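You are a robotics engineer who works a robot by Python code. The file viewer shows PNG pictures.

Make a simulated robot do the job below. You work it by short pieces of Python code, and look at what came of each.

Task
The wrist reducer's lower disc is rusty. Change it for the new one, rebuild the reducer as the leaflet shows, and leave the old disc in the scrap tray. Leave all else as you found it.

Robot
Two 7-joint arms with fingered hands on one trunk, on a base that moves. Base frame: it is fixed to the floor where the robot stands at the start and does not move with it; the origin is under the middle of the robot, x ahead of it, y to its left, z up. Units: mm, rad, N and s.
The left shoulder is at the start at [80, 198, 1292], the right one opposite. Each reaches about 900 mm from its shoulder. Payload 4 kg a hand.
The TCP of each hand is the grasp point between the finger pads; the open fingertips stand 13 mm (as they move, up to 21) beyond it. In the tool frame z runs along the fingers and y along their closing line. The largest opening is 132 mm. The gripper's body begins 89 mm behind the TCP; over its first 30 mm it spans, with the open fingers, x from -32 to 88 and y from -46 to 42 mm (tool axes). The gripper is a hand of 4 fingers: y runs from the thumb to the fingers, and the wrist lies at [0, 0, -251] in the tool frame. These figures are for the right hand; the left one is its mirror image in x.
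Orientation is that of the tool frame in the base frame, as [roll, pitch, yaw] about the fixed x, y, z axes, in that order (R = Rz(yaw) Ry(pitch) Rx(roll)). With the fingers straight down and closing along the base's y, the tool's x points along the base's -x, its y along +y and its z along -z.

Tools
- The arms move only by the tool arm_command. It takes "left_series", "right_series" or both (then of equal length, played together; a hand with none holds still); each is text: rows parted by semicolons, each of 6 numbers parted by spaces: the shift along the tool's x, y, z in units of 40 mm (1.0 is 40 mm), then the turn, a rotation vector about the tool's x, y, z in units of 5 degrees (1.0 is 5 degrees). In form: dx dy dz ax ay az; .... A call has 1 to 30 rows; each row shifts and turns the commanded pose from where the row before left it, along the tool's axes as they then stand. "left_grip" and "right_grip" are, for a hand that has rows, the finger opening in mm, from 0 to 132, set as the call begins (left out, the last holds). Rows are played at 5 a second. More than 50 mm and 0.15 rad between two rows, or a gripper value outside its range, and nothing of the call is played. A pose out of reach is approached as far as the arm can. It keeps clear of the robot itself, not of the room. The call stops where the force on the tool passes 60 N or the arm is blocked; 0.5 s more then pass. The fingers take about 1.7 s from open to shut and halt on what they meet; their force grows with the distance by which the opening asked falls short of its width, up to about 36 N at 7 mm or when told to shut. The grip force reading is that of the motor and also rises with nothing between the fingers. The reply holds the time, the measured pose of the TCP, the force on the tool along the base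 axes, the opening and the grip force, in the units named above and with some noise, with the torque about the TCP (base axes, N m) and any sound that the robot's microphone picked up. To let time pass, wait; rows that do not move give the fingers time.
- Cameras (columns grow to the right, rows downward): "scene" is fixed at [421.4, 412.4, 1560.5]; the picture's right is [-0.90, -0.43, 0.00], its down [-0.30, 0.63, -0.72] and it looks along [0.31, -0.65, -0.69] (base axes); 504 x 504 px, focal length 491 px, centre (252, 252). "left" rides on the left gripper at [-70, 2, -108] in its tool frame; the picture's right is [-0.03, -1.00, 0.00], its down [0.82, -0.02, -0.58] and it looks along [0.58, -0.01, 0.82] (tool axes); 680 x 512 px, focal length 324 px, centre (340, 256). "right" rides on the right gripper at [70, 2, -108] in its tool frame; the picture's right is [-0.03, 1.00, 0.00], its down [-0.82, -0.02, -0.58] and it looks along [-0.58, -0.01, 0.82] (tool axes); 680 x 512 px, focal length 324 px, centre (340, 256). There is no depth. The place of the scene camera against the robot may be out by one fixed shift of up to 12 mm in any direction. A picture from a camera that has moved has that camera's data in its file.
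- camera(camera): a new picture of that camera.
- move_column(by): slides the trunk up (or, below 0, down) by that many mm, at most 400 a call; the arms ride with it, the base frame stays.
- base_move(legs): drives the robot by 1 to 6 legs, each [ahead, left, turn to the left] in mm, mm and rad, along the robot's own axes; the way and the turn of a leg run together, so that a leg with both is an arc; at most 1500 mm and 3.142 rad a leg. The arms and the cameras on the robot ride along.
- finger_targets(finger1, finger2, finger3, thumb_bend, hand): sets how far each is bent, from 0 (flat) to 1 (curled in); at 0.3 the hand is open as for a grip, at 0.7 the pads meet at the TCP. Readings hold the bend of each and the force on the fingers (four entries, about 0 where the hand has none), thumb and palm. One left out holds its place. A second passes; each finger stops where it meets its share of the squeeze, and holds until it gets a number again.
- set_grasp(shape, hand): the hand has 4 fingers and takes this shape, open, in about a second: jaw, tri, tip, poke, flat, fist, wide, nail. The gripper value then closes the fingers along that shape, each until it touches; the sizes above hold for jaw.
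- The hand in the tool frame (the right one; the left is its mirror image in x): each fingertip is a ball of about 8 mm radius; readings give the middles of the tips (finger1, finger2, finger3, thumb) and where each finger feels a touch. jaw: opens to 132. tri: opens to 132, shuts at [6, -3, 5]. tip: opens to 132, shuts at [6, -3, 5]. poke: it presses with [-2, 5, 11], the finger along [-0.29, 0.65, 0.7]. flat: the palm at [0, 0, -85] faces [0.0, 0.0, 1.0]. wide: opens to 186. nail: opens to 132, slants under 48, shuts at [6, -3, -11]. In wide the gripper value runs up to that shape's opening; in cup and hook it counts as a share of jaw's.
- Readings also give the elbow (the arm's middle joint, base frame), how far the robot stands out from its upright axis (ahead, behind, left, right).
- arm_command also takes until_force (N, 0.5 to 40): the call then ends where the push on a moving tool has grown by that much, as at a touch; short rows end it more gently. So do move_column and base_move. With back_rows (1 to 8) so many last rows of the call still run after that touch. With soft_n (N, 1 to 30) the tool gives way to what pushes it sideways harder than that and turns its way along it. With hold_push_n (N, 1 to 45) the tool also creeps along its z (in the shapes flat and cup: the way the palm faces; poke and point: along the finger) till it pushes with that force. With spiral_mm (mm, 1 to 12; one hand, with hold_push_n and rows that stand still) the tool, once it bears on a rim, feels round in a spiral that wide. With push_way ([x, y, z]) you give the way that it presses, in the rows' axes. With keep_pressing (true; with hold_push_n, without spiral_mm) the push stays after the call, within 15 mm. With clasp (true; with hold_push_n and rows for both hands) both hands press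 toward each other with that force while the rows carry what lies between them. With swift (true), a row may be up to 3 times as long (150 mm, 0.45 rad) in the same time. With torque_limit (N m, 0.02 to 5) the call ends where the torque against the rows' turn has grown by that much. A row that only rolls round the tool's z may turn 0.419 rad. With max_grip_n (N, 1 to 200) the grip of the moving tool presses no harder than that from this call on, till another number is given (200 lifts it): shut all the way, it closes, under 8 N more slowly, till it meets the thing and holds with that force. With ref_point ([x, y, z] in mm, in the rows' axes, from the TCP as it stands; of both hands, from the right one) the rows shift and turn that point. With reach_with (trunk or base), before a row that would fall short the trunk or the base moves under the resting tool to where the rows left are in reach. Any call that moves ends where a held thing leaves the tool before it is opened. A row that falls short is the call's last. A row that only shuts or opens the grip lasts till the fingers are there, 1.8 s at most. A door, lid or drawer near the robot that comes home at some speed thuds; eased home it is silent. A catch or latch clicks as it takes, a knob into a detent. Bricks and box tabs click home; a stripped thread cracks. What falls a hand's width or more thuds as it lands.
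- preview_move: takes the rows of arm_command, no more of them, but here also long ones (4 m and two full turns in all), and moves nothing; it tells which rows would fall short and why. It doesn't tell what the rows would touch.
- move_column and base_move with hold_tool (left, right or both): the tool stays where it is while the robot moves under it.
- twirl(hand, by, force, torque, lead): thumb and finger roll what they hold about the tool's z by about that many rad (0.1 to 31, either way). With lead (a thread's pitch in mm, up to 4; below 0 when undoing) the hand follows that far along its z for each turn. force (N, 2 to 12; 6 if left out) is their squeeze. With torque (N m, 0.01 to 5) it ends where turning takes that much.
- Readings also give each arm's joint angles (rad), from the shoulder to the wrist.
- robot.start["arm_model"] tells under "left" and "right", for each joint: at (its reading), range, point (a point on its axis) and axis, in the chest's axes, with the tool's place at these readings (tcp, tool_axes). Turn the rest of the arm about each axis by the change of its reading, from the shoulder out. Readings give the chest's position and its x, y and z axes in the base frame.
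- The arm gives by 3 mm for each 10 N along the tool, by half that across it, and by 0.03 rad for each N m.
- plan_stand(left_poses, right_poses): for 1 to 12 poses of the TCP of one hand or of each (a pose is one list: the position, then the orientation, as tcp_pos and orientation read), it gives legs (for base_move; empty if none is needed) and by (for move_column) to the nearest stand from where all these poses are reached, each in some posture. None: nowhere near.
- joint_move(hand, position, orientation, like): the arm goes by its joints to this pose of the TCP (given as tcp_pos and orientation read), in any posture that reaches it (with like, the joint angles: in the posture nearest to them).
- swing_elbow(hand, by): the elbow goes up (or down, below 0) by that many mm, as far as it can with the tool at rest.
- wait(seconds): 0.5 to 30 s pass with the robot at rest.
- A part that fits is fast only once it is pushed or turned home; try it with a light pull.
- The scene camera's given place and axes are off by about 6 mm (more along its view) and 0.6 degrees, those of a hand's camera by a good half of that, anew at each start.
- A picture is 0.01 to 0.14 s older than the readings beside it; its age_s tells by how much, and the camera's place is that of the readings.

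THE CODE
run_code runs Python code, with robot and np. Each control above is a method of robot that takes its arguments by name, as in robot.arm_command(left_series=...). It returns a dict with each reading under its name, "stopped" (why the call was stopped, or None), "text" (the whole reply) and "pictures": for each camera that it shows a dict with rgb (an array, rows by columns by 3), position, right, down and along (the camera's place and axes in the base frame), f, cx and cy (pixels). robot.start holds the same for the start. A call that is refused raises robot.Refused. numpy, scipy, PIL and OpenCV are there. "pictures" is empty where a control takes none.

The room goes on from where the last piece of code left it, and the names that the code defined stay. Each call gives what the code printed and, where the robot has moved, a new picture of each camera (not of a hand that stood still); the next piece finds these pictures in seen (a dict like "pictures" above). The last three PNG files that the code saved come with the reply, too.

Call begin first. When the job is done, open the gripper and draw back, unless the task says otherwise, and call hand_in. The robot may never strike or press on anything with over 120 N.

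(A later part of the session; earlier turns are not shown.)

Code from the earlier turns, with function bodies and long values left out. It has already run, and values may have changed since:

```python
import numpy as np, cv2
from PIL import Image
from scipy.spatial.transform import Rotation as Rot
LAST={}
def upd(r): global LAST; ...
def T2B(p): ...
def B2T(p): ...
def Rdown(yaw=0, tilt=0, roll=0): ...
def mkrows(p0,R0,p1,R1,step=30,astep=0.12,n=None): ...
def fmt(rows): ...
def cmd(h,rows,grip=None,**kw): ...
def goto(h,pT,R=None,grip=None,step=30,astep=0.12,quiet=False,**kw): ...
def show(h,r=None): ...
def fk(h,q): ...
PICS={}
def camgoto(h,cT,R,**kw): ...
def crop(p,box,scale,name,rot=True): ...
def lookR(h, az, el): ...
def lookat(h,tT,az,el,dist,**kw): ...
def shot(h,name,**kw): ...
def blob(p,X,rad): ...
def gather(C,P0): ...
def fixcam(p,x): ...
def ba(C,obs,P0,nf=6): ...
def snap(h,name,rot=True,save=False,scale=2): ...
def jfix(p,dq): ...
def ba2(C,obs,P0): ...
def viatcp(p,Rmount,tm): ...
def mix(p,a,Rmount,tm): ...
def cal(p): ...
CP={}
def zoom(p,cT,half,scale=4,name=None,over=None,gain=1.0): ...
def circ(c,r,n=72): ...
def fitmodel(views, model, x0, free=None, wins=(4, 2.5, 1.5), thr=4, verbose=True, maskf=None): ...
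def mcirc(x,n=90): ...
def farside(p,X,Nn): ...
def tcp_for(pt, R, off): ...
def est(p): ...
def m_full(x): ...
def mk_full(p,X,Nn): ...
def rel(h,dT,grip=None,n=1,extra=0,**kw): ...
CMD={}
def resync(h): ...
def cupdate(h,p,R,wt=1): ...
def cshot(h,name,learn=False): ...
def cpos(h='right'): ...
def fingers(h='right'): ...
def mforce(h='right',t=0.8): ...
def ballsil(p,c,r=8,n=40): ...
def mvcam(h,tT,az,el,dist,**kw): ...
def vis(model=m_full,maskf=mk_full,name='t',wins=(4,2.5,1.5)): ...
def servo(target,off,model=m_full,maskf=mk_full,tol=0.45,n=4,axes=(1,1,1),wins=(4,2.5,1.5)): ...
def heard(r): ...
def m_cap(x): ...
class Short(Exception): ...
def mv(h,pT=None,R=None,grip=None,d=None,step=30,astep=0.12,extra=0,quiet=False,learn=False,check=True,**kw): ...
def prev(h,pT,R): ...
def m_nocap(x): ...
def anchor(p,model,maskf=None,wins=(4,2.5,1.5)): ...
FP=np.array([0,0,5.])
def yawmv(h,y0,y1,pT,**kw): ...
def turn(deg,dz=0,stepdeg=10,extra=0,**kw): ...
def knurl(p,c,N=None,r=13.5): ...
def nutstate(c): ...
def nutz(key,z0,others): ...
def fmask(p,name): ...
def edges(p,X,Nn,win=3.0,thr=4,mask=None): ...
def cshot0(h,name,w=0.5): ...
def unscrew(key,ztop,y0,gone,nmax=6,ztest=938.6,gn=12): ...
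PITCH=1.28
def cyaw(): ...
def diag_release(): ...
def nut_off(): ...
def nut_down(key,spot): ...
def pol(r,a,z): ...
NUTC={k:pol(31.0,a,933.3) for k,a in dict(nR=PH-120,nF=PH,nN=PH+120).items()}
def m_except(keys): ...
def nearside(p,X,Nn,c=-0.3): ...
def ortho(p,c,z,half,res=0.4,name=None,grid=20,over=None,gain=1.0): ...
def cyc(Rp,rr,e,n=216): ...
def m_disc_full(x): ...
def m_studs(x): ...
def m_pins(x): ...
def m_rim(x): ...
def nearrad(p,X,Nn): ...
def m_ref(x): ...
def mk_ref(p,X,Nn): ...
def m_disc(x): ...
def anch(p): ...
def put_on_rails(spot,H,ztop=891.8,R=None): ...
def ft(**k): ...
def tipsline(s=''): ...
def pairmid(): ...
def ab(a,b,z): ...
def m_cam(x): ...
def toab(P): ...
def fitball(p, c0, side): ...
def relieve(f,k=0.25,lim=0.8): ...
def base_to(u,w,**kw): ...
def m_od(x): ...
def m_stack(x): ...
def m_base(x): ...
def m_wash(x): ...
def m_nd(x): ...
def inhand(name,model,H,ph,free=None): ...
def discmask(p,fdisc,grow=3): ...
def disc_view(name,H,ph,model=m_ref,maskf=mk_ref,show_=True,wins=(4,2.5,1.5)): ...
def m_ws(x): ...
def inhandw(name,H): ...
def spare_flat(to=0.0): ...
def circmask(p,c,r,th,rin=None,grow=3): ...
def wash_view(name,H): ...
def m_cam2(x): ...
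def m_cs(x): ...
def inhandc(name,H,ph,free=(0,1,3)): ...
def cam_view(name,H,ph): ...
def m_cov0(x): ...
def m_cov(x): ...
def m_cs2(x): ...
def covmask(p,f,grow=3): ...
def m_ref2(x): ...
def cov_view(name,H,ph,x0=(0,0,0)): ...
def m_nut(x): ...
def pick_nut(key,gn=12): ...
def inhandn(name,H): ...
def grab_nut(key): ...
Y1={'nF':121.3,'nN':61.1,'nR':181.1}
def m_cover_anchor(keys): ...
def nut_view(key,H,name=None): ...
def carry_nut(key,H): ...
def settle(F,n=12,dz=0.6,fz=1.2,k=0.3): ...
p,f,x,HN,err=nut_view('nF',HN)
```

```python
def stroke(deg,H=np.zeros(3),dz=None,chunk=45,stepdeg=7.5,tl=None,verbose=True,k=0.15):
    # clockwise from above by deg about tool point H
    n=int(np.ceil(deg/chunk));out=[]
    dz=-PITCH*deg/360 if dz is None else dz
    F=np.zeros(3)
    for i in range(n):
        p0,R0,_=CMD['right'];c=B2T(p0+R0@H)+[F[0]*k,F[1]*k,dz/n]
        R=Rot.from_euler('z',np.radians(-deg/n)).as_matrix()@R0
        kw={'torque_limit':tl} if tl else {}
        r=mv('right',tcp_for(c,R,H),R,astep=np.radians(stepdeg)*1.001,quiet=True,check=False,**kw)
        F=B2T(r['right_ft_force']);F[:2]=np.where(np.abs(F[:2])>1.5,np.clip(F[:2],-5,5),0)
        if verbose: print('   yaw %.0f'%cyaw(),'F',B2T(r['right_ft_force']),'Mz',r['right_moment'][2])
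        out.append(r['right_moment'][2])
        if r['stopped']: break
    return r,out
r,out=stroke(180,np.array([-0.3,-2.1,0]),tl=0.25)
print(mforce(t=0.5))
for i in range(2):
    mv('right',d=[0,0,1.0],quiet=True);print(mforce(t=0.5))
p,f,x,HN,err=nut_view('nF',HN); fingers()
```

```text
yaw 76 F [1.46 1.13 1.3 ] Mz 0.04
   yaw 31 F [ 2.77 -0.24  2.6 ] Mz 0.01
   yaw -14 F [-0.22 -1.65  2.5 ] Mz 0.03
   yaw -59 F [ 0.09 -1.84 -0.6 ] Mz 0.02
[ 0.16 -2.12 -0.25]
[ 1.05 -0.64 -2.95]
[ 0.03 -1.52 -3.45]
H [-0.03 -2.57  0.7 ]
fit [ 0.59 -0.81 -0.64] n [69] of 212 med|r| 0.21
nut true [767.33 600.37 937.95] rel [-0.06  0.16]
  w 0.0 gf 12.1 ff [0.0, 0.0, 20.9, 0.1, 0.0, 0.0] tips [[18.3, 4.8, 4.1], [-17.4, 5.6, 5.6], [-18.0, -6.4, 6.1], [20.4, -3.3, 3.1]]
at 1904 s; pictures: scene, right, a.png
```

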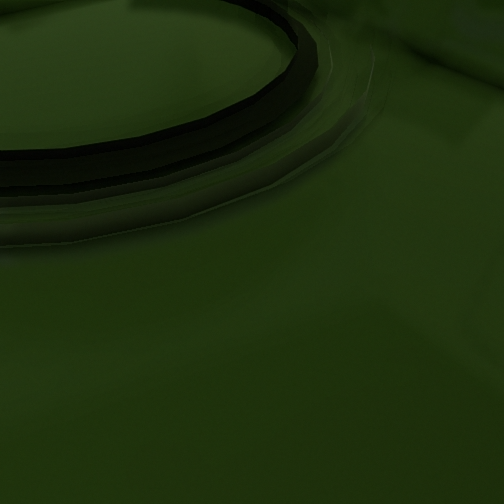

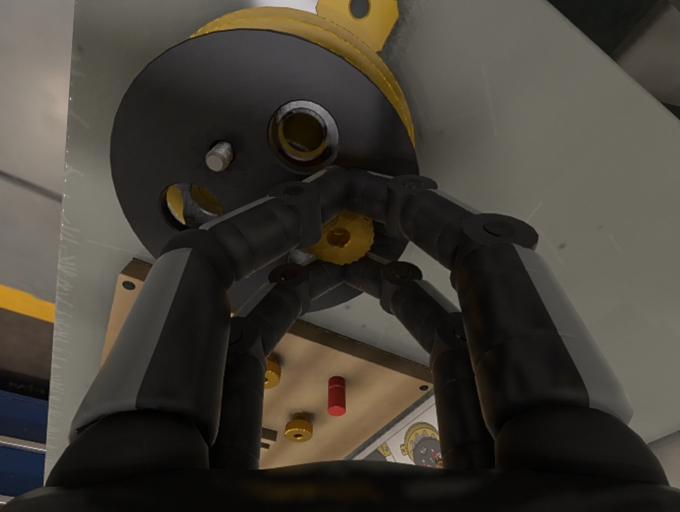

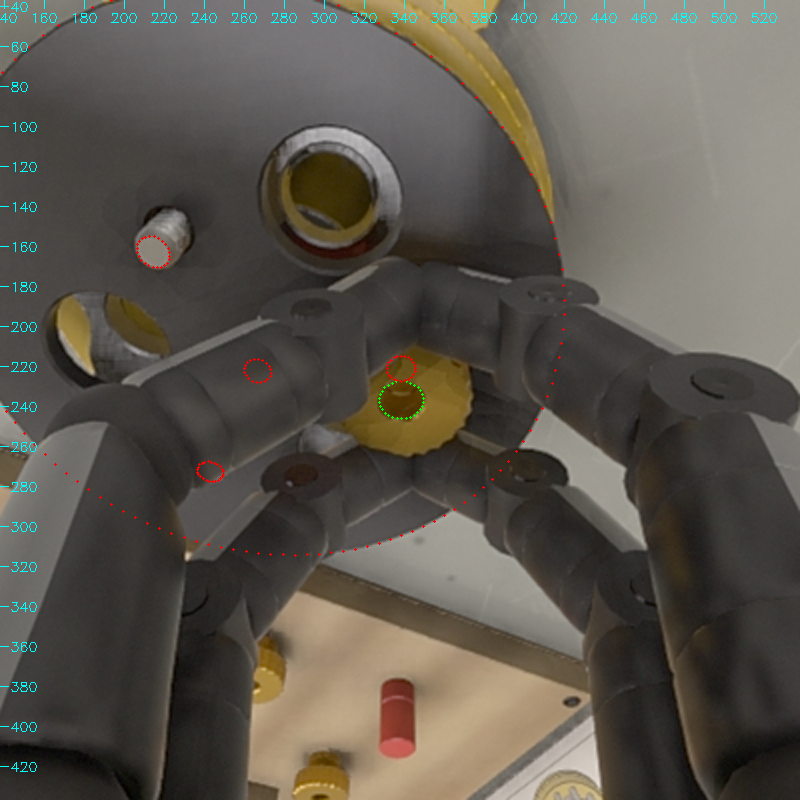

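```python
def nutz2(key,z0):
    m=m_cover_anchor([key])
    p,e,R,x=vis(m,mk_full);q=anch(p)
    f=fitmodel([q],mcirc,[*NUTC[key][:2],z0,4.38],free=[2],wins=(4,2,1.5),verbose=False)
    return f[2],q,e,R
def regrip(key,ztop,y0=None,gn=12):
    y0=Y1[key] if y0 is None else y0
    c=NUTC[key]
    yawmv('right',cyaw(),y0,[cpos()[0],cpos()[1],ztop+15],astep=0.14)
    z,q,e,R=nutz2(key,ztop);cur=e+R@FP
    zt=0.5*(z+ztop) if abs(z-ztop)<1.2 else ztop
    d=np.array([c[0],c[1],zt-4.3])-cur
    print('seen top %.2f expected %.2f'%(z,ztop),'d',d)
    if np.abs(d[:2]).max()>4 or abs(z-ztop)>1.6: raise Exception('off')
    mv('right',d=[d[0],d[1],0],quiet=True)
    r=mv('right',d=[0,0,d[2]],step=4,until_force=4,quiet=True)
    if r['stopped']: raise Exception('touch')
    mv('right',grip=0,extra=3,max_grip_n=gn,quiet=True)
    return zt
def letgo():
    mv('right',grip=20,extra=2,quiet=True)
    mv('right',d=[0,0,14],step=7,quiet=True)
def screw(key,ztop,n,tl=0.15):
    for s in range(n):
        ztop=regrip(key,ztop)
        r,out=stroke(180,chunk=90,tl=tl,verbose=False)
        print('stroke',s,'Mz',out,'F',B2T(r['right_ft_force']),'yaw %.0f'%cyaw())
        if r['stopped']: return True,ztop-PITCH*(Y1[key]-cyaw())%360/360
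        ztop-=PITCH/2
        letgo()
    return False,ztop
BARE=['nN','nR']
mv('right',d=[0,0,-1.6],quiet=True); letgo()
done,ZT=screw('nF',938.2,4); print(done,ZT)
```

```text
seen top 937.81 expected 938.20 d [ -2.07  -1.1  -16.52]
stroke 0 Mz [0.0, 0.02] F [ 1.33 -0.7   0.5 ] yaw -59
seen top 937.11 expected 937.37 d [  0.22  -0.41 -16.81]
stroke 1 Mz [0.07, -0.01] F [-0.48 -1.33  0.5 ] yaw -59
seen top 936.50 expected 936.60 d [ -0.08   0.38 -16.62]
stroke 2 Mz [0.01, 0.03] F [1.22 0.69 0.4 ] yaw -59
seen top 935.89 expected 935.91 d [ -0.07  -0.29 -17.48]
stroke 3 Mz [-0.01, 0.02] F [-0.62  0.37  0.6 ] yaw -59
False 935.2597795799513
at 1978 s; pictures: scene, right
```

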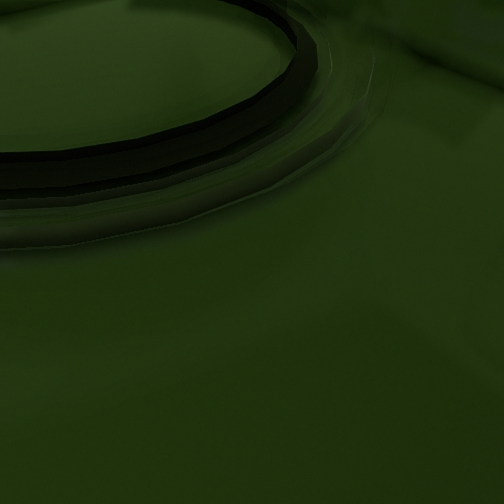

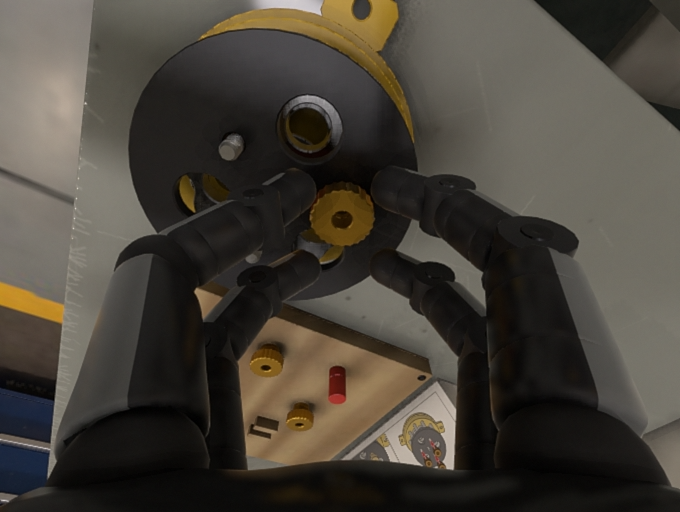

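```python
def screw(key,ztop,n,tl=0.13):
    for s in range(n):
        ztop=regrip(key,ztop)
        y0=cyaw()
        slow=ztop<934.35
        r,out=stroke(180,chunk=90,tl=tl,verbose=False,stepdeg=3.1 if slow else 7.5)
        print('stroke',s,'Mz',out,'F',B2T(r['right_ft_force']),'yaw %.0f'%cyaw())
        if r['stopped']: return True,ztop-PITCH*((y0-cyaw())%360)/360
        ztop-=PITCH/2
        letgo()
    return False,ztop
done,ZT=screw('nF',ZT,5); print(done,ZT)
r=upd(robot.wait(seconds=0.8)); print(r['right_moment'],r['right_mean force']); fingers()
```

```text
seen top 935.13 expected 935.26 d [  0.26  -0.22 -16.71]
stroke 0 Mz [0.02, 0.03] F [-0.42  1.13  1.4 ] yaw -59
seen top 934.62 expected 934.56 d [ -0.48   0.45 -17.31]
stroke 1 Mz [0.02, 0.0] F [ 1.78  1.39 -1.1 ] yaw -59
seen top 934.17 expected 933.95 d [  0.31  -0.05 -16.83]
stroke 2 Mz [0.02, 0.05] F [-1.08 -2.17 -1.2 ] yaw -59
seen top 933.41 expected 933.42 d [ -0.16   0.01 -16.15]
  STOP: stopped in row 20 (right hand): the torque grew by the amount asked; the commanded pose is now the measured on
stroke 3 Mz [0.09] F [ 1.46 -0.75  0.3 ] yaw 63
True 933.2046334114772
[0.03, 0.02, 0.11] [1.22, -0.28, 0.1]
  w 0.1 gf 12.2 ff [0.0, 0.1, 21.8, 0.1, 0.0, 0.1] tips [[18.0, 4.1, 5.1], [-17.6, 3.8, 3.9], [-17.6, -2.9, 3.5], [19.3, -3.3, 4.3]]
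at 2058 s; pictures: scene, right
```

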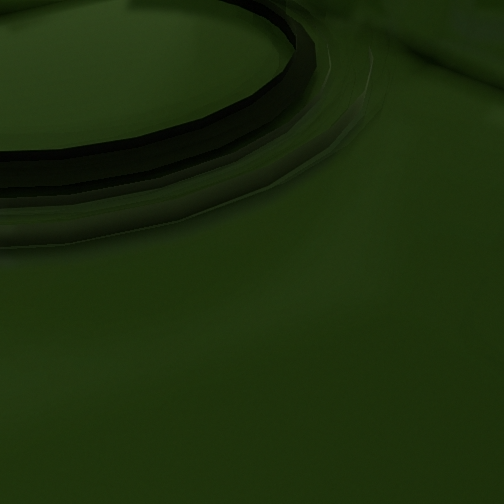

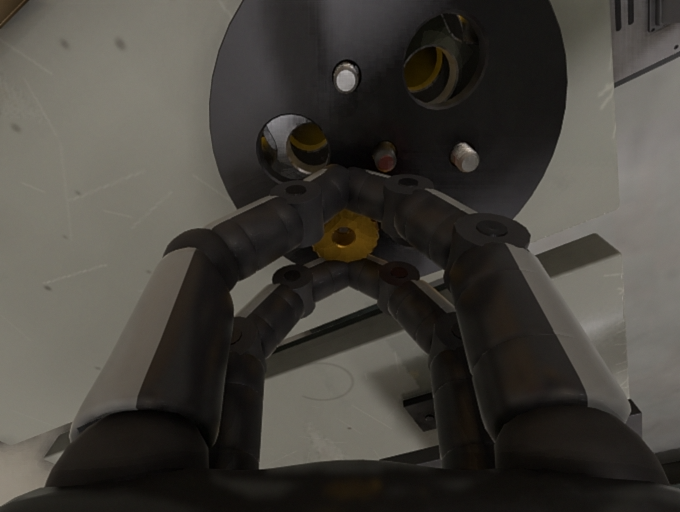

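```python
def mz(n=3):
    v=[]
    for i in range(n):
        r=upd(robot.wait(seconds=0.5)); v.append(r['right_moment'][2])
        if heard(r): print(heard(r))
    return float(np.mean(v))
def snug(target=0.25,step=3,nmax=10):
    for i in range(nmax):
        r=turn(-step,0,stepdeg=step); m=mz(2); print('  yaw %.1f Mz %.3f'%(cyaw(),m),B2T(LAST['right_mean force']))
        if m>target: break
    return m
snug(0.25,3,6); fingers()
p=cshot('right','nF_t',True); zoom(p,NUTC['nF'],60,7,'a',gain=1.6)
```

```text
yaw 60.2 Mz 0.160 [0.64 0.54 0.02]
  yaw 57.2 Mz 0.165 [1.2  0.21 0.11]
  yaw 54.2 Mz 0.085 [-2.87 -1.25  0.08]
  yaw 51.2 Mz 0.145 [-2.77 -1.09  0.05]
  yaw 48.2 Mz 0.180 [-3.44 -0.97  0.06]
  yaw 45.2 Mz 0.150 [-3.01 -0.94 -0.16]
  w 0.1 gf 11.6 ff [28.8, 0.0, 0.0, 0.0, 0.1, 0.0] tips [[18.0, 4.1, 5.1], [-18.1, 5.7, 5.3], [-18.4, -1.2, 2.7], [19.3, -3.3, 4.3]]
at 2069 s; pictures: scene, right, a.png
```

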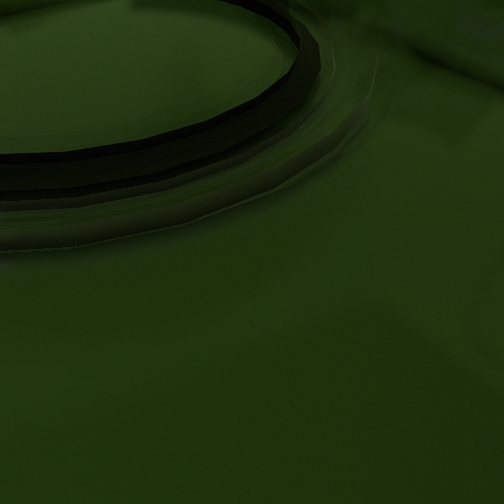

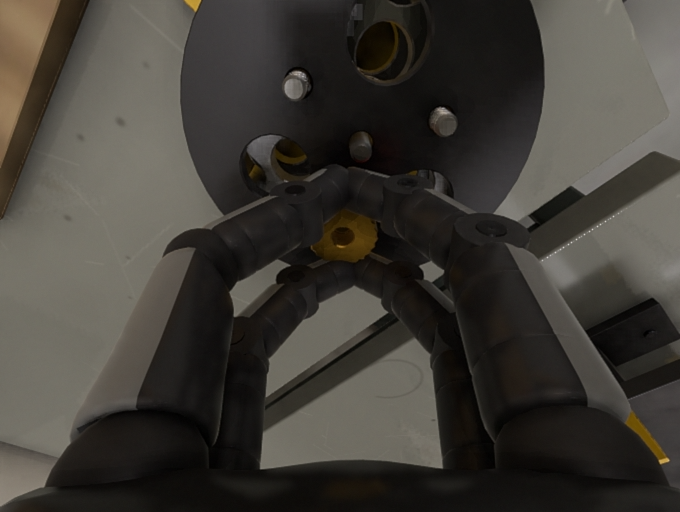

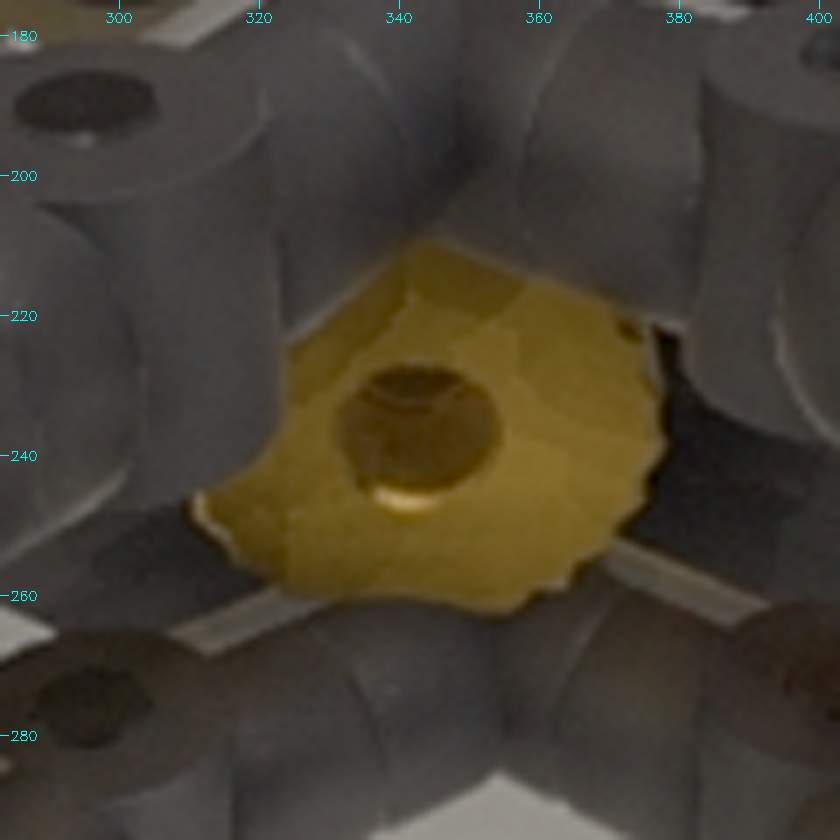

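```python
letgo()
def knurl_phase(key,ztop=933.3):
    z,q,e,R=nutz2(key,ztop)
    f=fitmodel([q],mcirc,[*NUTC[key][:2],ztop,4.38],free=[0,1],wins=(3,2,1.5),verbose=False)
    o=knurl(q,f[:3]);k=max(o,key=lambda k:o[k][0]);print('top %.2f'%z,'teeth',k,'amp %.2f phase %.1f'%o[k])
    return q,f
yawmv('right',cyaw(),121.3,[*NUTC['nF'][:2],948.5],astep=0.14)
q1,f1=knurl_phase('nF')
regrip('nF',933.3)
snug(0.25,3,6)
letgo()
yawmv('right',cyaw(),121.3,[*NUTC['nF'][:2],948.5],astep=0.14)
q2,f2=knurl_phase('nF')
Image.fromarray(np.hstack([ortho(q,f[:3],933.3,18,0.07,grid=0,gain=1.5) for q,f in((q1,f1),(q2,f2))])).save('a.png')
```

```text
top 933.45 teeth 24 amp 0.20 phase -5.2
seen top 933.51 expected 933.30 d [ -0.53   1.79 -14.83]
  yaw 118.2 Mz 0.005 [-0.77 -2.21 -0.04]
  yaw 115.2 Mz 0.035 [-0.82 -2.79 -0.37]
  yaw 112.2 Mz 0.100 [-0.26 -2.43 -0.36]
  yaw 109.2 Mz 0.085 [ 0.45 -3.84 -0.26]
  yaw 106.2 Mz 0.095 [-1.64 -1.66  0.09]
  yaw 103.2 Mz 0.105 [-1.85 -2.23  0.06]
top 933.35 teeth 24 amp 0.16 phase -5.9
at 2093 s; pictures: scene, right, a.png
```

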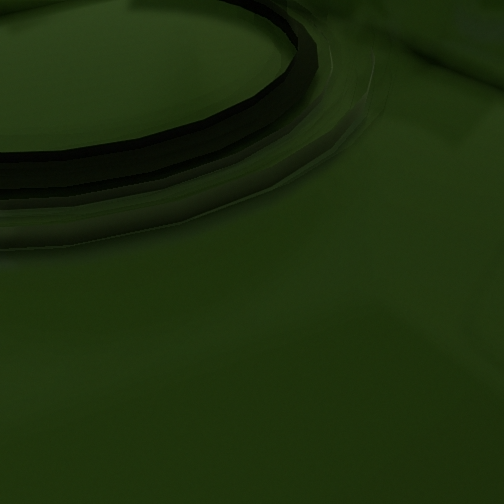

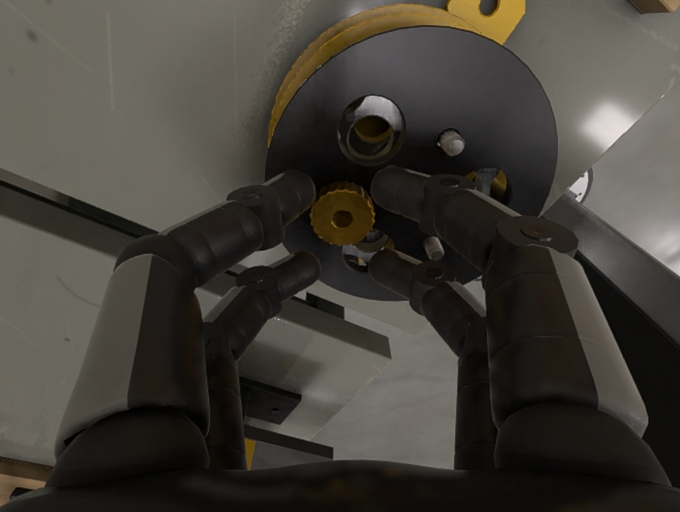

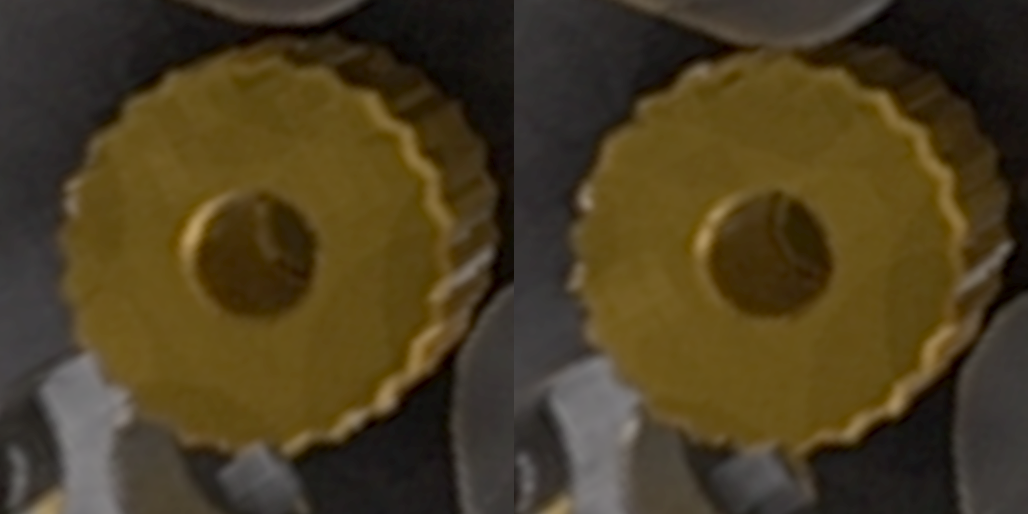

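```python
regrip('nF',933.3,gn=20); fingers()
F=mforce(t=0.5); print(F); mv('right',d=relieve(F),quiet=True)
snug(0.25,3.5,3); fingers()
letgo()
yawmv('right',cyaw(),121.3,[*NUTC['nF'][:2],948.5],astep=0.14)
q3,f3=knurl_phase('nF')
Image.fromarray(np.hstack([ortho(q,f[:3],933.3,18,0.07,grid=0,gain=1.5) for q,f in((q2,f2),(q3,f3))])).save('a.png')
```

```text
seen top 933.47 expected 933.30 d [  0.74   0.39 -14.73]
  w 0.0 gf 20.3 ff [0.1, 0.0, 0.0, 0.1, 0.1, 0.0] tips [[16.9, 6.1, 4.9], [-17.8, 4.8, 2.6], [-17.8, -6.6, 3.6], [18.8, -4.0, 3.6]]
[-3.05  0.11  0.24]
  yaw 117.7 Mz -0.015 [-2.26  1.56 -0.31]
  yaw 114.2 Mz 0.040 [-2.87 -0.12 -0.17]
  yaw 110.7 Mz 0.105 [-2.91  0.27  0.02]
  w 0.0 gf 20.7 ff [0.1, 0.1, 0.1, 0.0, 0.0, 0.0] tips [[17.3, 5.8, 5.3], [-17.8, 4.8, 2.6], [-19.0, -5.7, 3.5], [19.0, -1.2, 1.5]]
top 933.49 teeth 24 amp 0.19 phase -5.6
at 2107 s; pictures: scene, a.png
```

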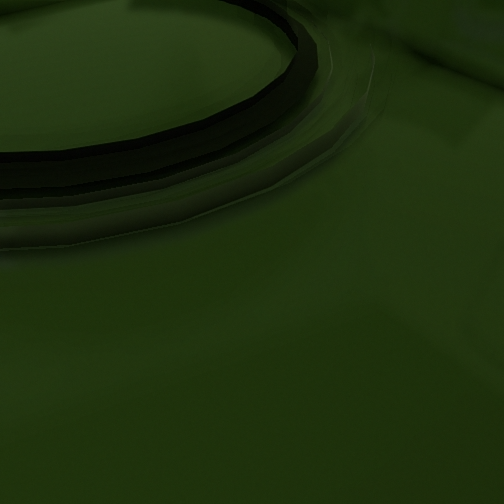

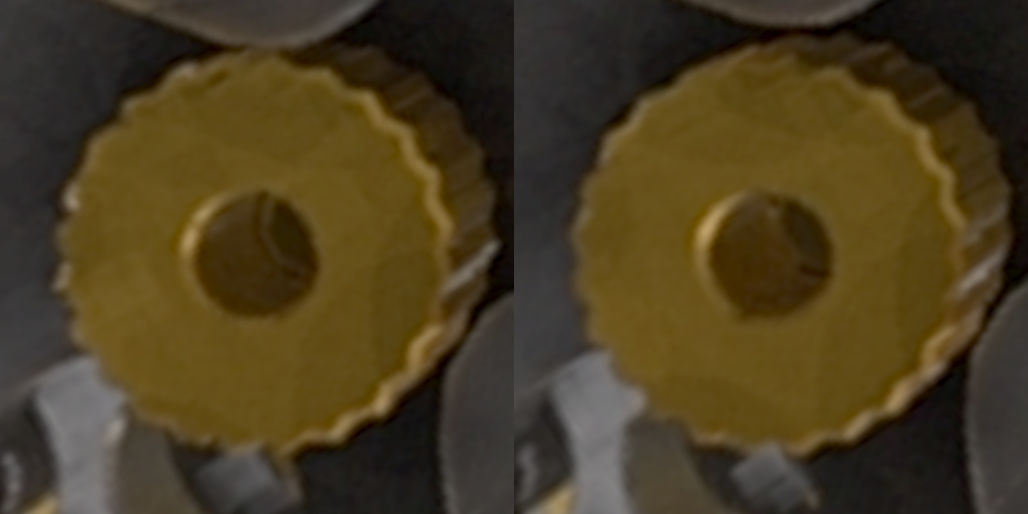

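```python
regrip('nF',933.3,gn=20)
F=mforce(t=0.5); print(F); mv('right',d=relieve(F),quiet=True)
turn(-6,0,stepdeg=3)
snug(0.24,3.5,6); fingers()
letgo()
yawmv('right',cyaw(),121.3,[*NUTC['nF'][:2],948.5],astep=0.14)
q4,f4=knurl_phase('nF')
Image.fromarray(np.hstack([ortho(q,f[:3],933.3,18,0.07,grid=0,gain=1.5) for q,f in((q3,f3),(q4,f4))])).save('a.png')
```

```text
seen top 933.44 expected 933.30 d [ -0.45   0.79 -14.14]
[ 0.02 -1.34 -0.21]
  yaw 111.8 Mz 0.110 [-1.1   1.75 -0.2 ]
  yaw 108.3 Mz 0.170 [0.84 0.19 0.1 ]
  yaw 104.8 Mz 0.190 [ 0.72 -1.92 -0.03]
  yaw 101.3 Mz 0.195 [ 1.34 -0.38  0.12]
  yaw 97.8 Mz 0.200 [ 1.58  0.14 -0.23]
  yaw 94.3 Mz 0.145 [ 0.69 -0.28 -0.05]
  w 0.0 gf 20.8 ff [0.1, 0.0, 0.1, 0.1, 0.0, 0.0] tips [[18.3, 5.5, 3.4], [-17.6, 3.8, 4.7], [-17.6, -1.8, 3.2], [18.5, -0.3, 2.0]]
top 933.30 teeth 24 amp 0.19 phase 2.2
at 2127 s; pictures: scene, a.png
```

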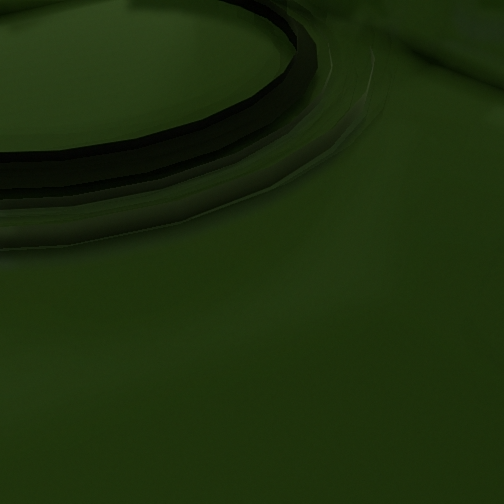

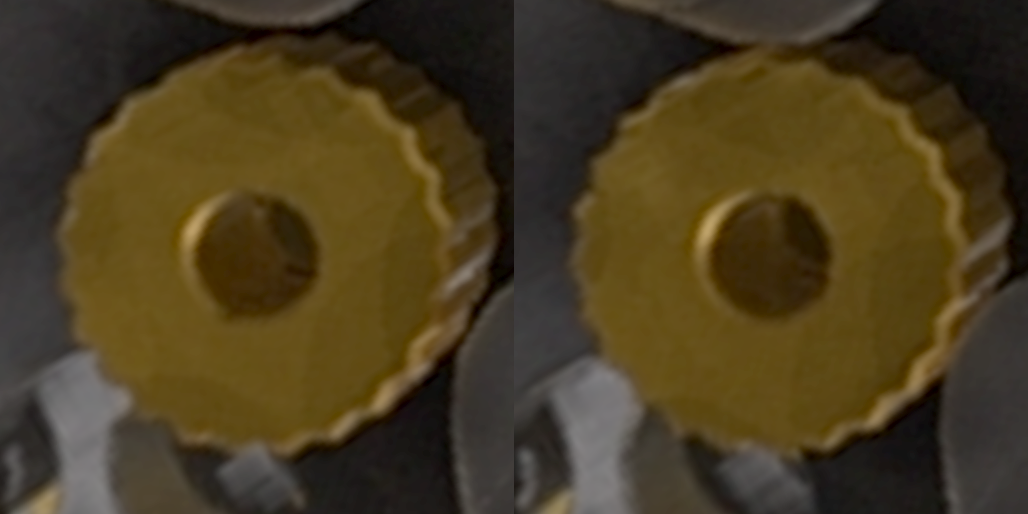

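```python
print(list(CP.keys())); print(list(PICS.keys())[:40])
import os; print(sorted(os.listdir('.')))
```

```text
['A_top', 'A_0', 'A_60', 'A_m60', 'fing_jaw16', 'fing_nail16', 'fing_jaw90', 'fing_nail40', 't', '_s', '_l', 't2', 'capgrip', 'capst0', 'capst1', 'capst2', 'B0', 'B1', 'B2', 'nut_in', 'nN_st0', 'nN_st1', 'nR_st0', 'nR_st1', 'nF_st0', 'nF_st1', 'low0_25', 'low0_14', 'cov_grip', 'cov_up1', 'cov_up2', 'rail1', 'rail2', 'cov_down', 'cov_st', 'new_0_88', 'new_0_52', 'new_50_50', 'new_-50_50', 'rail3', 'open_0_88', 'open_0_52', 'open_60_48', 'open_-60_48', 'ud_grip', 'ud_up', 'ud_down', 'ud_st', 'tray', 'open2_0_88', 'open2_0_45', 'open2_-70_40', 'open2_50_40', 'cam_grip', 'ld_grip', 'ld_up', 't0', 't1', 'tv0', 'tv-85', 'tv-40', 'rv0', 'cam_st0', 'cam_st1', 'w_now', 'w_t', 'w_t2', 'w_t3', 'w_t4', 'w_t5', 'w_r1', 'w_r2', 'w_r3', 'w_st', 'nd1', 'nd2', 'nd3', 'nd4', 'gc1', 'gc2', 'li1', 'li2', 'li3', 'li4', 'li5', 'top1', 'wp1', 'wp2', 'wp3', 'wi1', 'wi2', 'wi3', 'wi4', 'wi5', 'bc1', 'bc2', 'bc3', 'bc4', 'ci1', 'ci2', 'ci3', 'ci4', 'ci5', 'cv1', 'cv2', 'cv3', 'ud1', 'ud2', 'ud3', 'ui1', 'ui2', 'ui3', 'uv1', 'uv2', 'uv3', 'cov1', 'cov2', 'cov3', 'cov4', 'vi1', 'vi2', 'vi3', 'vi4', 'vi5', 'vv1', 'nF_p0', 'nF_p1', 'nF_p2', 'nF_p3', 'nF_v', 'nF_l', 'nF_t']
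['leaf1', 'red1', 'la', 'lb', 'lc', 'ld', 'r_top', 'r_55', 'r_30', 'r_12', 'calR0', 'calR1', 'calR2', 'calR3', 'calR4', 'calR5', 'calR6', 'calR7', 'calR9', 'calRb0', 'calRb1', 'calRb2', 'calRb3', 'calRb4', 'calRb5', 'calRb6', 'calRb7', 'calRb8', 'A_top', 'A_0', 'A_60', 'A_m60', 'fing_jaw16', 'fing_nail16', 'fing_jaw90', 'fing_nail40', 't', '_s', '_l', 't2']
['.link', '.mark', '.new', '.shown', 'a.png', 'b.png', 'c.png', 'la.png', 'lb.png', 'lc.png', 'ld.png', 'leaf.png', 'leaf1.png', 'now.json', 'pics', 'printed.txt', 'red1.png', 'scene.png', 'top.png']
at 2127 s; pictures: none, as the robot has not moved
```

View leaf.png

```text
The path leaf.png is not an absolute path, it should start with `/`. Maybe you meant /leaf.png?
```

```python
im=Image.open('leaf.png'); print(im.size); im.save('a.png')
for n in ('A_top','B0','B1','B2'):
    q=CP[n]
    try:
        x=fitmodel([q],m_nocap,[0,0,0],maskf=mk_full,verbose=False); q=dict(q); q['position']=q['position']-x
        for k in NUTC:
            f=fitmodel([q],mcirc,[*NUTC[k][:2],933.3,4.38],free=[0,1],wins=(3,2,1.5),verbose=False)
            print(n,k,knurl(q,f[:3],24))
    except Exception as e: print(n,e)
```

```text
(1150, 1150)
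A_top nR {24: (np.float64(0.13873926719701446), np.float64(1.5549690274070713))}
A_top nF {24: (np.float64(0.14815006560172725), np.float64(0.6993927916810723))}
A_top nN {24: (np.float64(0.12031821892848892), np.float64(1.0977673281320128))}
B0 nR {24: (np.float64(0.26241949864860376), np.float64(-5.088616189793355))}
B0 nF {24: (np.float64(0.11670109519156151), np.float64(2.052830912108563))}
B0 nN {24: (np.float64(0.05335939879070254), np.float64(-5.719298896712833))}
B1 nR {24: (np.float64(0.19785160323251702), np.float64(4.091628834573791))}
B1 nF {24: (np.float64(0.05877857989298847), np.float64(3.080513360648632))}
B1 nN {24: (np.float64(0.4535320236372452), np.float64(2.2686849250913093))}
B2 nR {24: (np.float64(1.1541664057286816), np.float64(-3.326542524423591))}
B2 nF {24: (np.float64(0.15144319438914766), np.float64(1.070921351115467))}
B2 nN {24: (np.float64(0.05634602655916617), np.float64(5.147975900018012))}
at 2127 s; pictures: a.png
```

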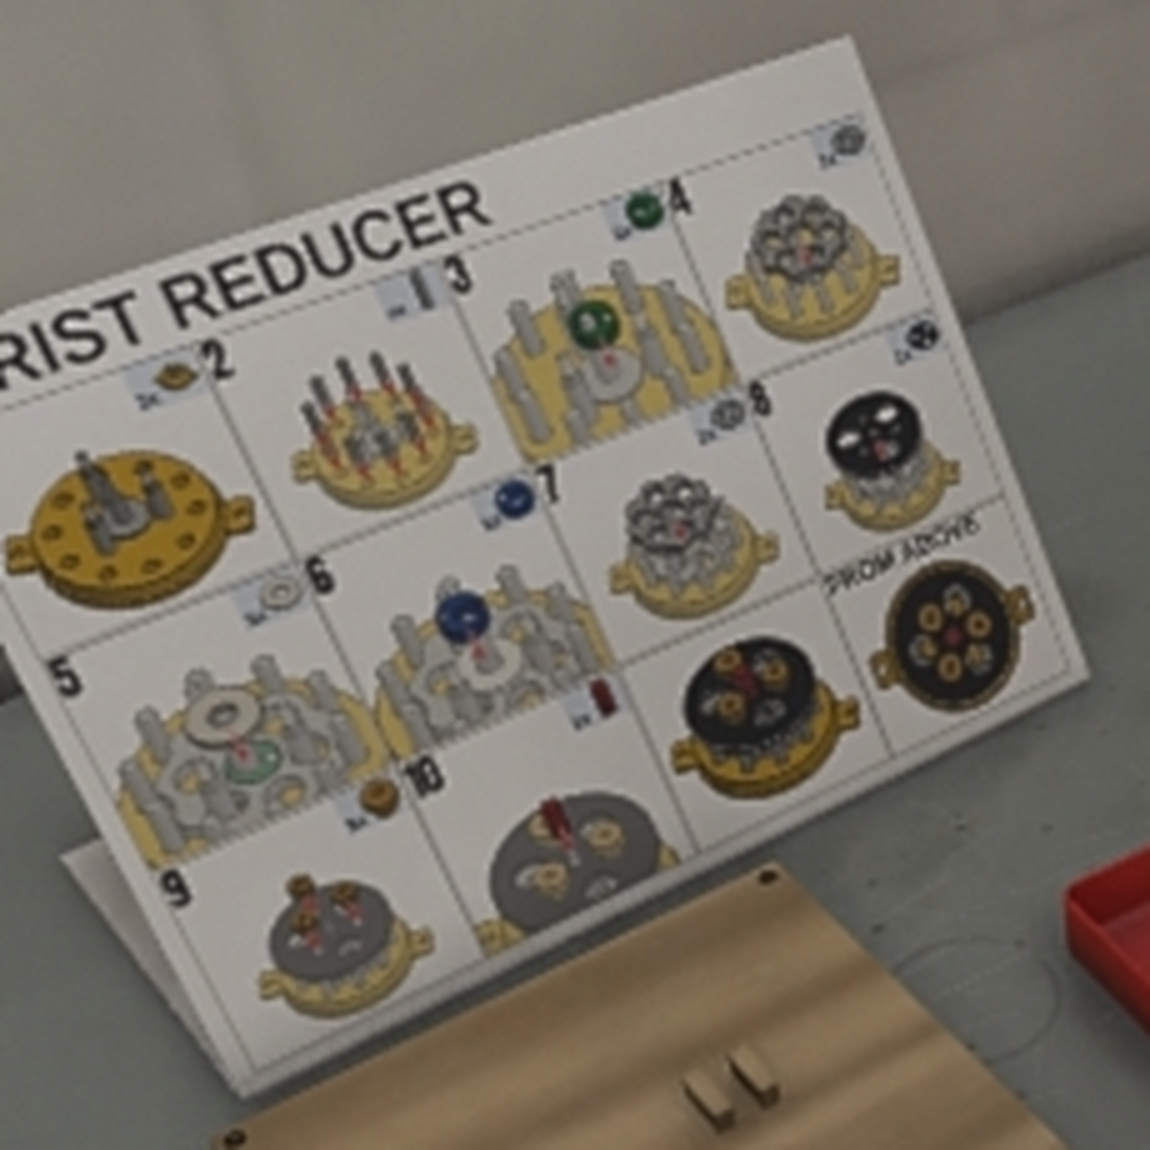

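```python
mv('right',d=[0,0,28],step=10,quiet=True)
pick_nut('nN'); fingers()
HN=grab_nut('nN')
```

```text
fit [796.14 422.82 890.3    4.38] n [90] of 90 med|r| 0.25
d [  0.32   0.16 -22.15]
fit [795.97 422.25 890.3    4.38] n [90] of 90 med|r| 0.23
d [-0.14 -0.18  0.02]
  w 20.9 gf 0.0 ff [0.0, 0.0, 0.1, 0.1, 0.0, 0.0] tips [[17.9, 19.6, 5.4], [-17.3, 19.6, 5.5], [-18.3, -18.9, 6.3], [17.8, -19.0, 4.3]]
  w 0.0 gf 8.4 ff [7.0, 9.2, 7.7, 0.0, 7.8, 0.0] tips [[17.3, 6.8, 4.4], [-18.2, 5.2, 5.1], [-18.3, -7.1, 5.0], [19.2, -5.0, 4.3]]
[ 0.38  0.39 -0.18]
H [-0.16 -0.28  0.7 ]
  w 0.0 gf 8.6 ff [7.1, 9.3, 7.9, 0.0, 7.7, 0.1] tips [[17.3, 6.8, 4.4], [-18.2, 5.2, 5.1], [-18.3, -7.1, 5.0], [19.2, -5.0, 4.3]]
H [-0.15 -0.31  0.7 ]
at 2142 s; pictures: scene, right, b.png, a.png
```

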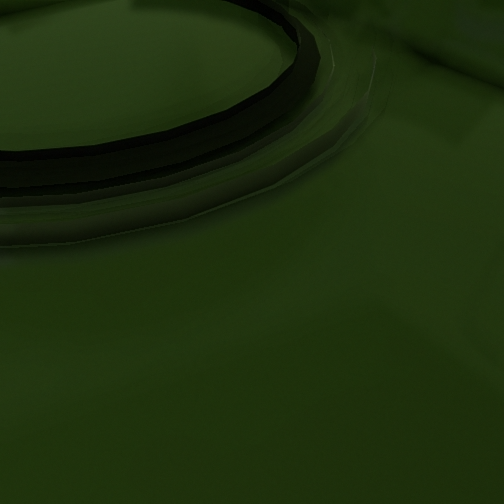

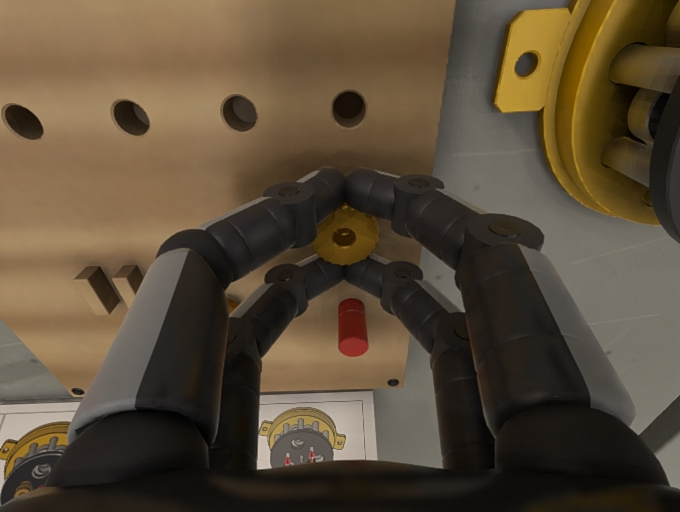

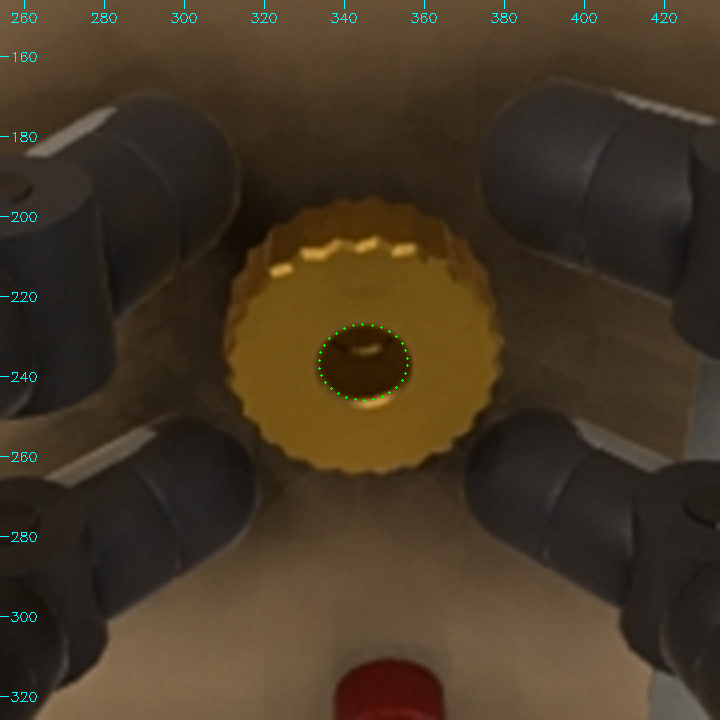

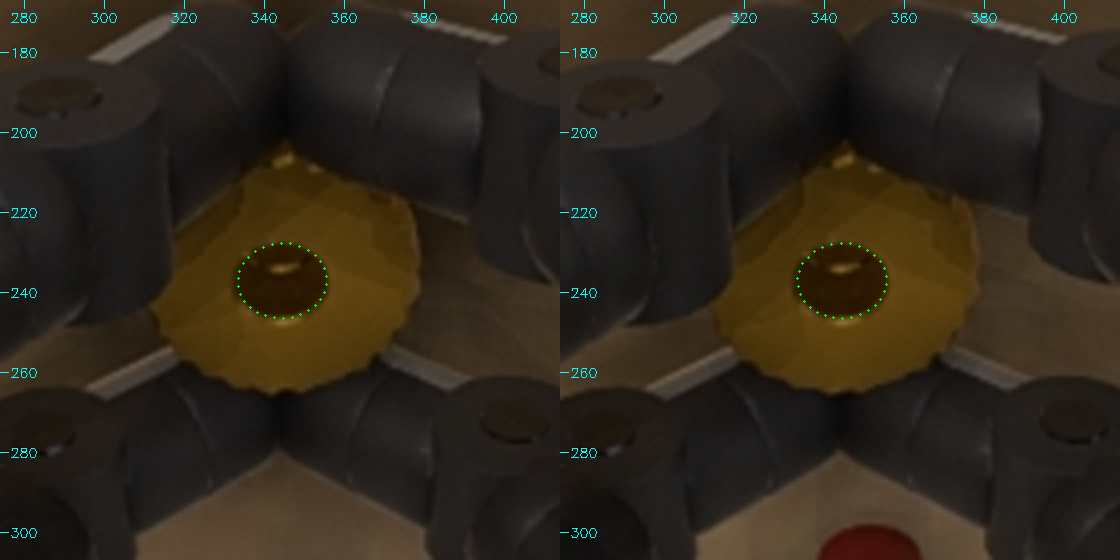

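```python
def place_nut(key,H):
    for i in range(3):
        p,f,x,H,err=nut_view(key,H)
        if np.abs(err).max()<0.5: break
        if np.abs(err).max()>4: raise Exception('far')
        mv('right',d=[err[0]*.8,err[1]*.8,-0.5],quiet=True)
    z=f[2]-x[2]
    r=mv('right',d=[0,0,940.2-z],step=0.7,until_force=2.5)
    F=mforce(t=0.5);print(F)
    if F[2]<1.2: F=settle(F)
    p,f,x,H,err=nut_view(key,H); fingers()
    return H,f[2]-x[2]
carry_nut('nN',HN)
HN,z=place_nut('nN',HN)
```

```text
right T=[713.34 598.44 952.1 ] yaw=61.3 zax=[-0.0, -0.002, -1.0] F=[ 1.5 -0.4 -0.5] M=[-0.02  0.04  0.01] w=0.0 gf=8.4 stop=None
  w 0.0 gf 8.4 ff [7.6, 10.0, 0.1, 0.1, 8.4, 0.1] tips [[17.3, 6.8, 4.4], [-18.2, 5.2, 5.1], [-18.3, -7.1, 5.0], [19.2, -5.0, 4.3]]
H [-0.14 -0.41  0.7 ]
fit [ 0.45 -0.36  0.39] n [69] of 218 med|r| 0.14
nut true [712.97 599.17 950.43] rel [-0.74  0.18]
H [-0.14 -0.39  0.7 ]
fit [ 0.36  0.01 -0.94] n [69] of 218 med|r| 0.17
nut true [713.98 598.62 949.19] rel [ 0.27 -0.37]
right T=[713.39 598.58 941.3 ] yaw=61.3 zax=[-0.001, -0.001, -1.0] F=[-0.4 -0.3  0.3] M=[-0.01 -0.04  0.  ] w=0.0 gf=8.2 stop=None
[-0.6   0.05 -0.49]
  [ 0.46  0.03 -0.68] [713.71 598.82 940.49]
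  [-1.13  1.51 -1.27] [713.85 598.83 939.89]
  [ 0.97  0.7  -1.2 ] [713.51 599.28 939.89]
  [0.55 0.3  0.62] [713.8  599.49 939.29]
  [-0.4  -1.99  1.73] [713.96 599.58 938.69]
H [-0.26 -0.4   0.7 ]
fit [ 1.14 -0.02 -0.87] n [70] of 218 med|r| 0.17
nut true [713.44 599.34 938.15] rel [-0.26  0.36]
  w 0.0 gf 11.7 ff [11.6, 0.0, 0.0, 0.1, 12.4, 0.1] tips [[18.2, 7.1, 3.7], [-18.2, 5.2, 5.1], [-17.3, -6.5, 4.4], [18.9, -5.8, 4.3]]
at 2160 s; pictures: scene, right, a.png
```

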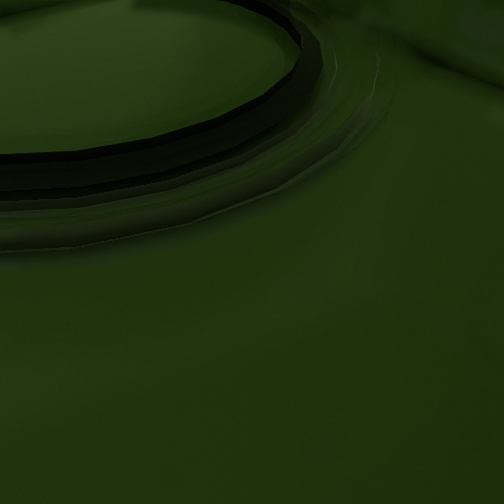

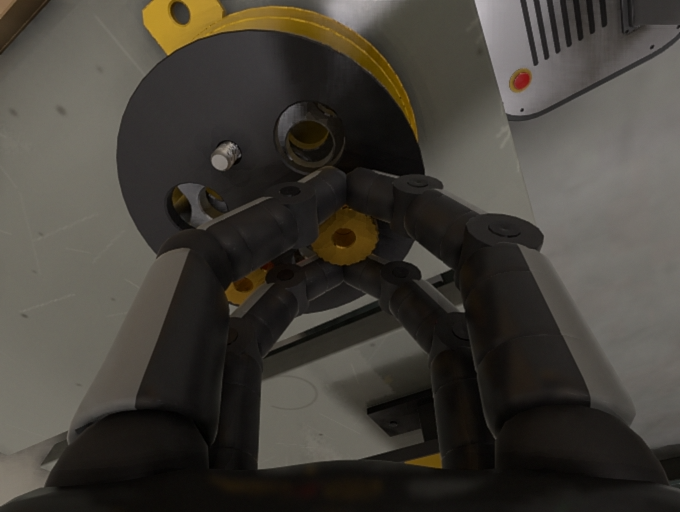

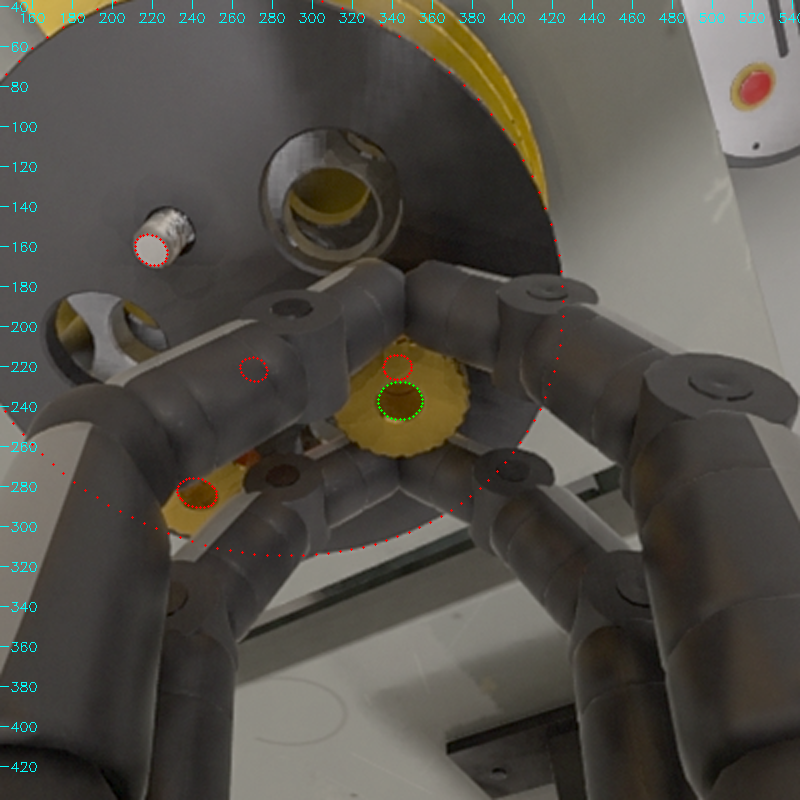

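```python
def first_turn(key,H):
    mv('right',d=relieve(mforce(t=0.5)),quiet=True)
    r,out=stroke(180,np.array([H[0],H[1],0]),tl=0.25)
    if r['stopped']: raise Exception('stopped')
    print(mforce(t=0.5))
    for i in range(3):
        mv('right',d=[0,0,1.0],quiet=True);F=mforce(t=0.5);print(F)
        if F[2]<-2.2: break
    mv('right',d=[0,0,-(i+0.7)],quiet=True)
    if F[2]>-2.2: raise Exception('not caught')
    BARE.remove(key); letgo()
first_turn('nN',HN)
done,ZT=screw('nN',937.8,4); print(done,ZT)
```

```text
yaw 16 F [-1.76 -0.5  -0.6 ] Mz 0.04
   yaw -29 F [-1.17 -1.99  2.7 ] Mz -0.01
   yaw -74 F [0.55 0.7  4.1 ] Mz 0.01
   yaw -119 F [-0.38  0.81 -0.8 ] Mz 0.05
[-0.69  1.68 -0.75]
[ 0.45  0.28 -0.94]
[-0.03  0.39 -3.8 ]
seen top 937.86 expected 937.80 d [ -0.39   1.15 -14.21]
stroke 0 Mz [0.07, 0.04] F [-0.21 -3.31  0.1 ] yaw -119
seen top 937.16 expected 937.19 d [ -0.95   0.28 -14.43]
stroke 1 Mz [0.05, 0.05] F [ 2.77 -0.02 -0.4 ] yaw -119
seen top 936.73 expected 936.53 d [  1.06  -0.45 -14.86]
stroke 2 Mz [0.03, 0.0] F [-0.23 -2.32 -0.4 ] yaw -119
seen top 935.98 expected 935.99 d [ -0.09  -0.81 -15.27]
stroke 3 Mz [-0.02, 0.05] F [ 0.6  -1.27  2.4 ] yaw -119
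False 935.3446687967502
at 2244 s; pictures: scene, right
```

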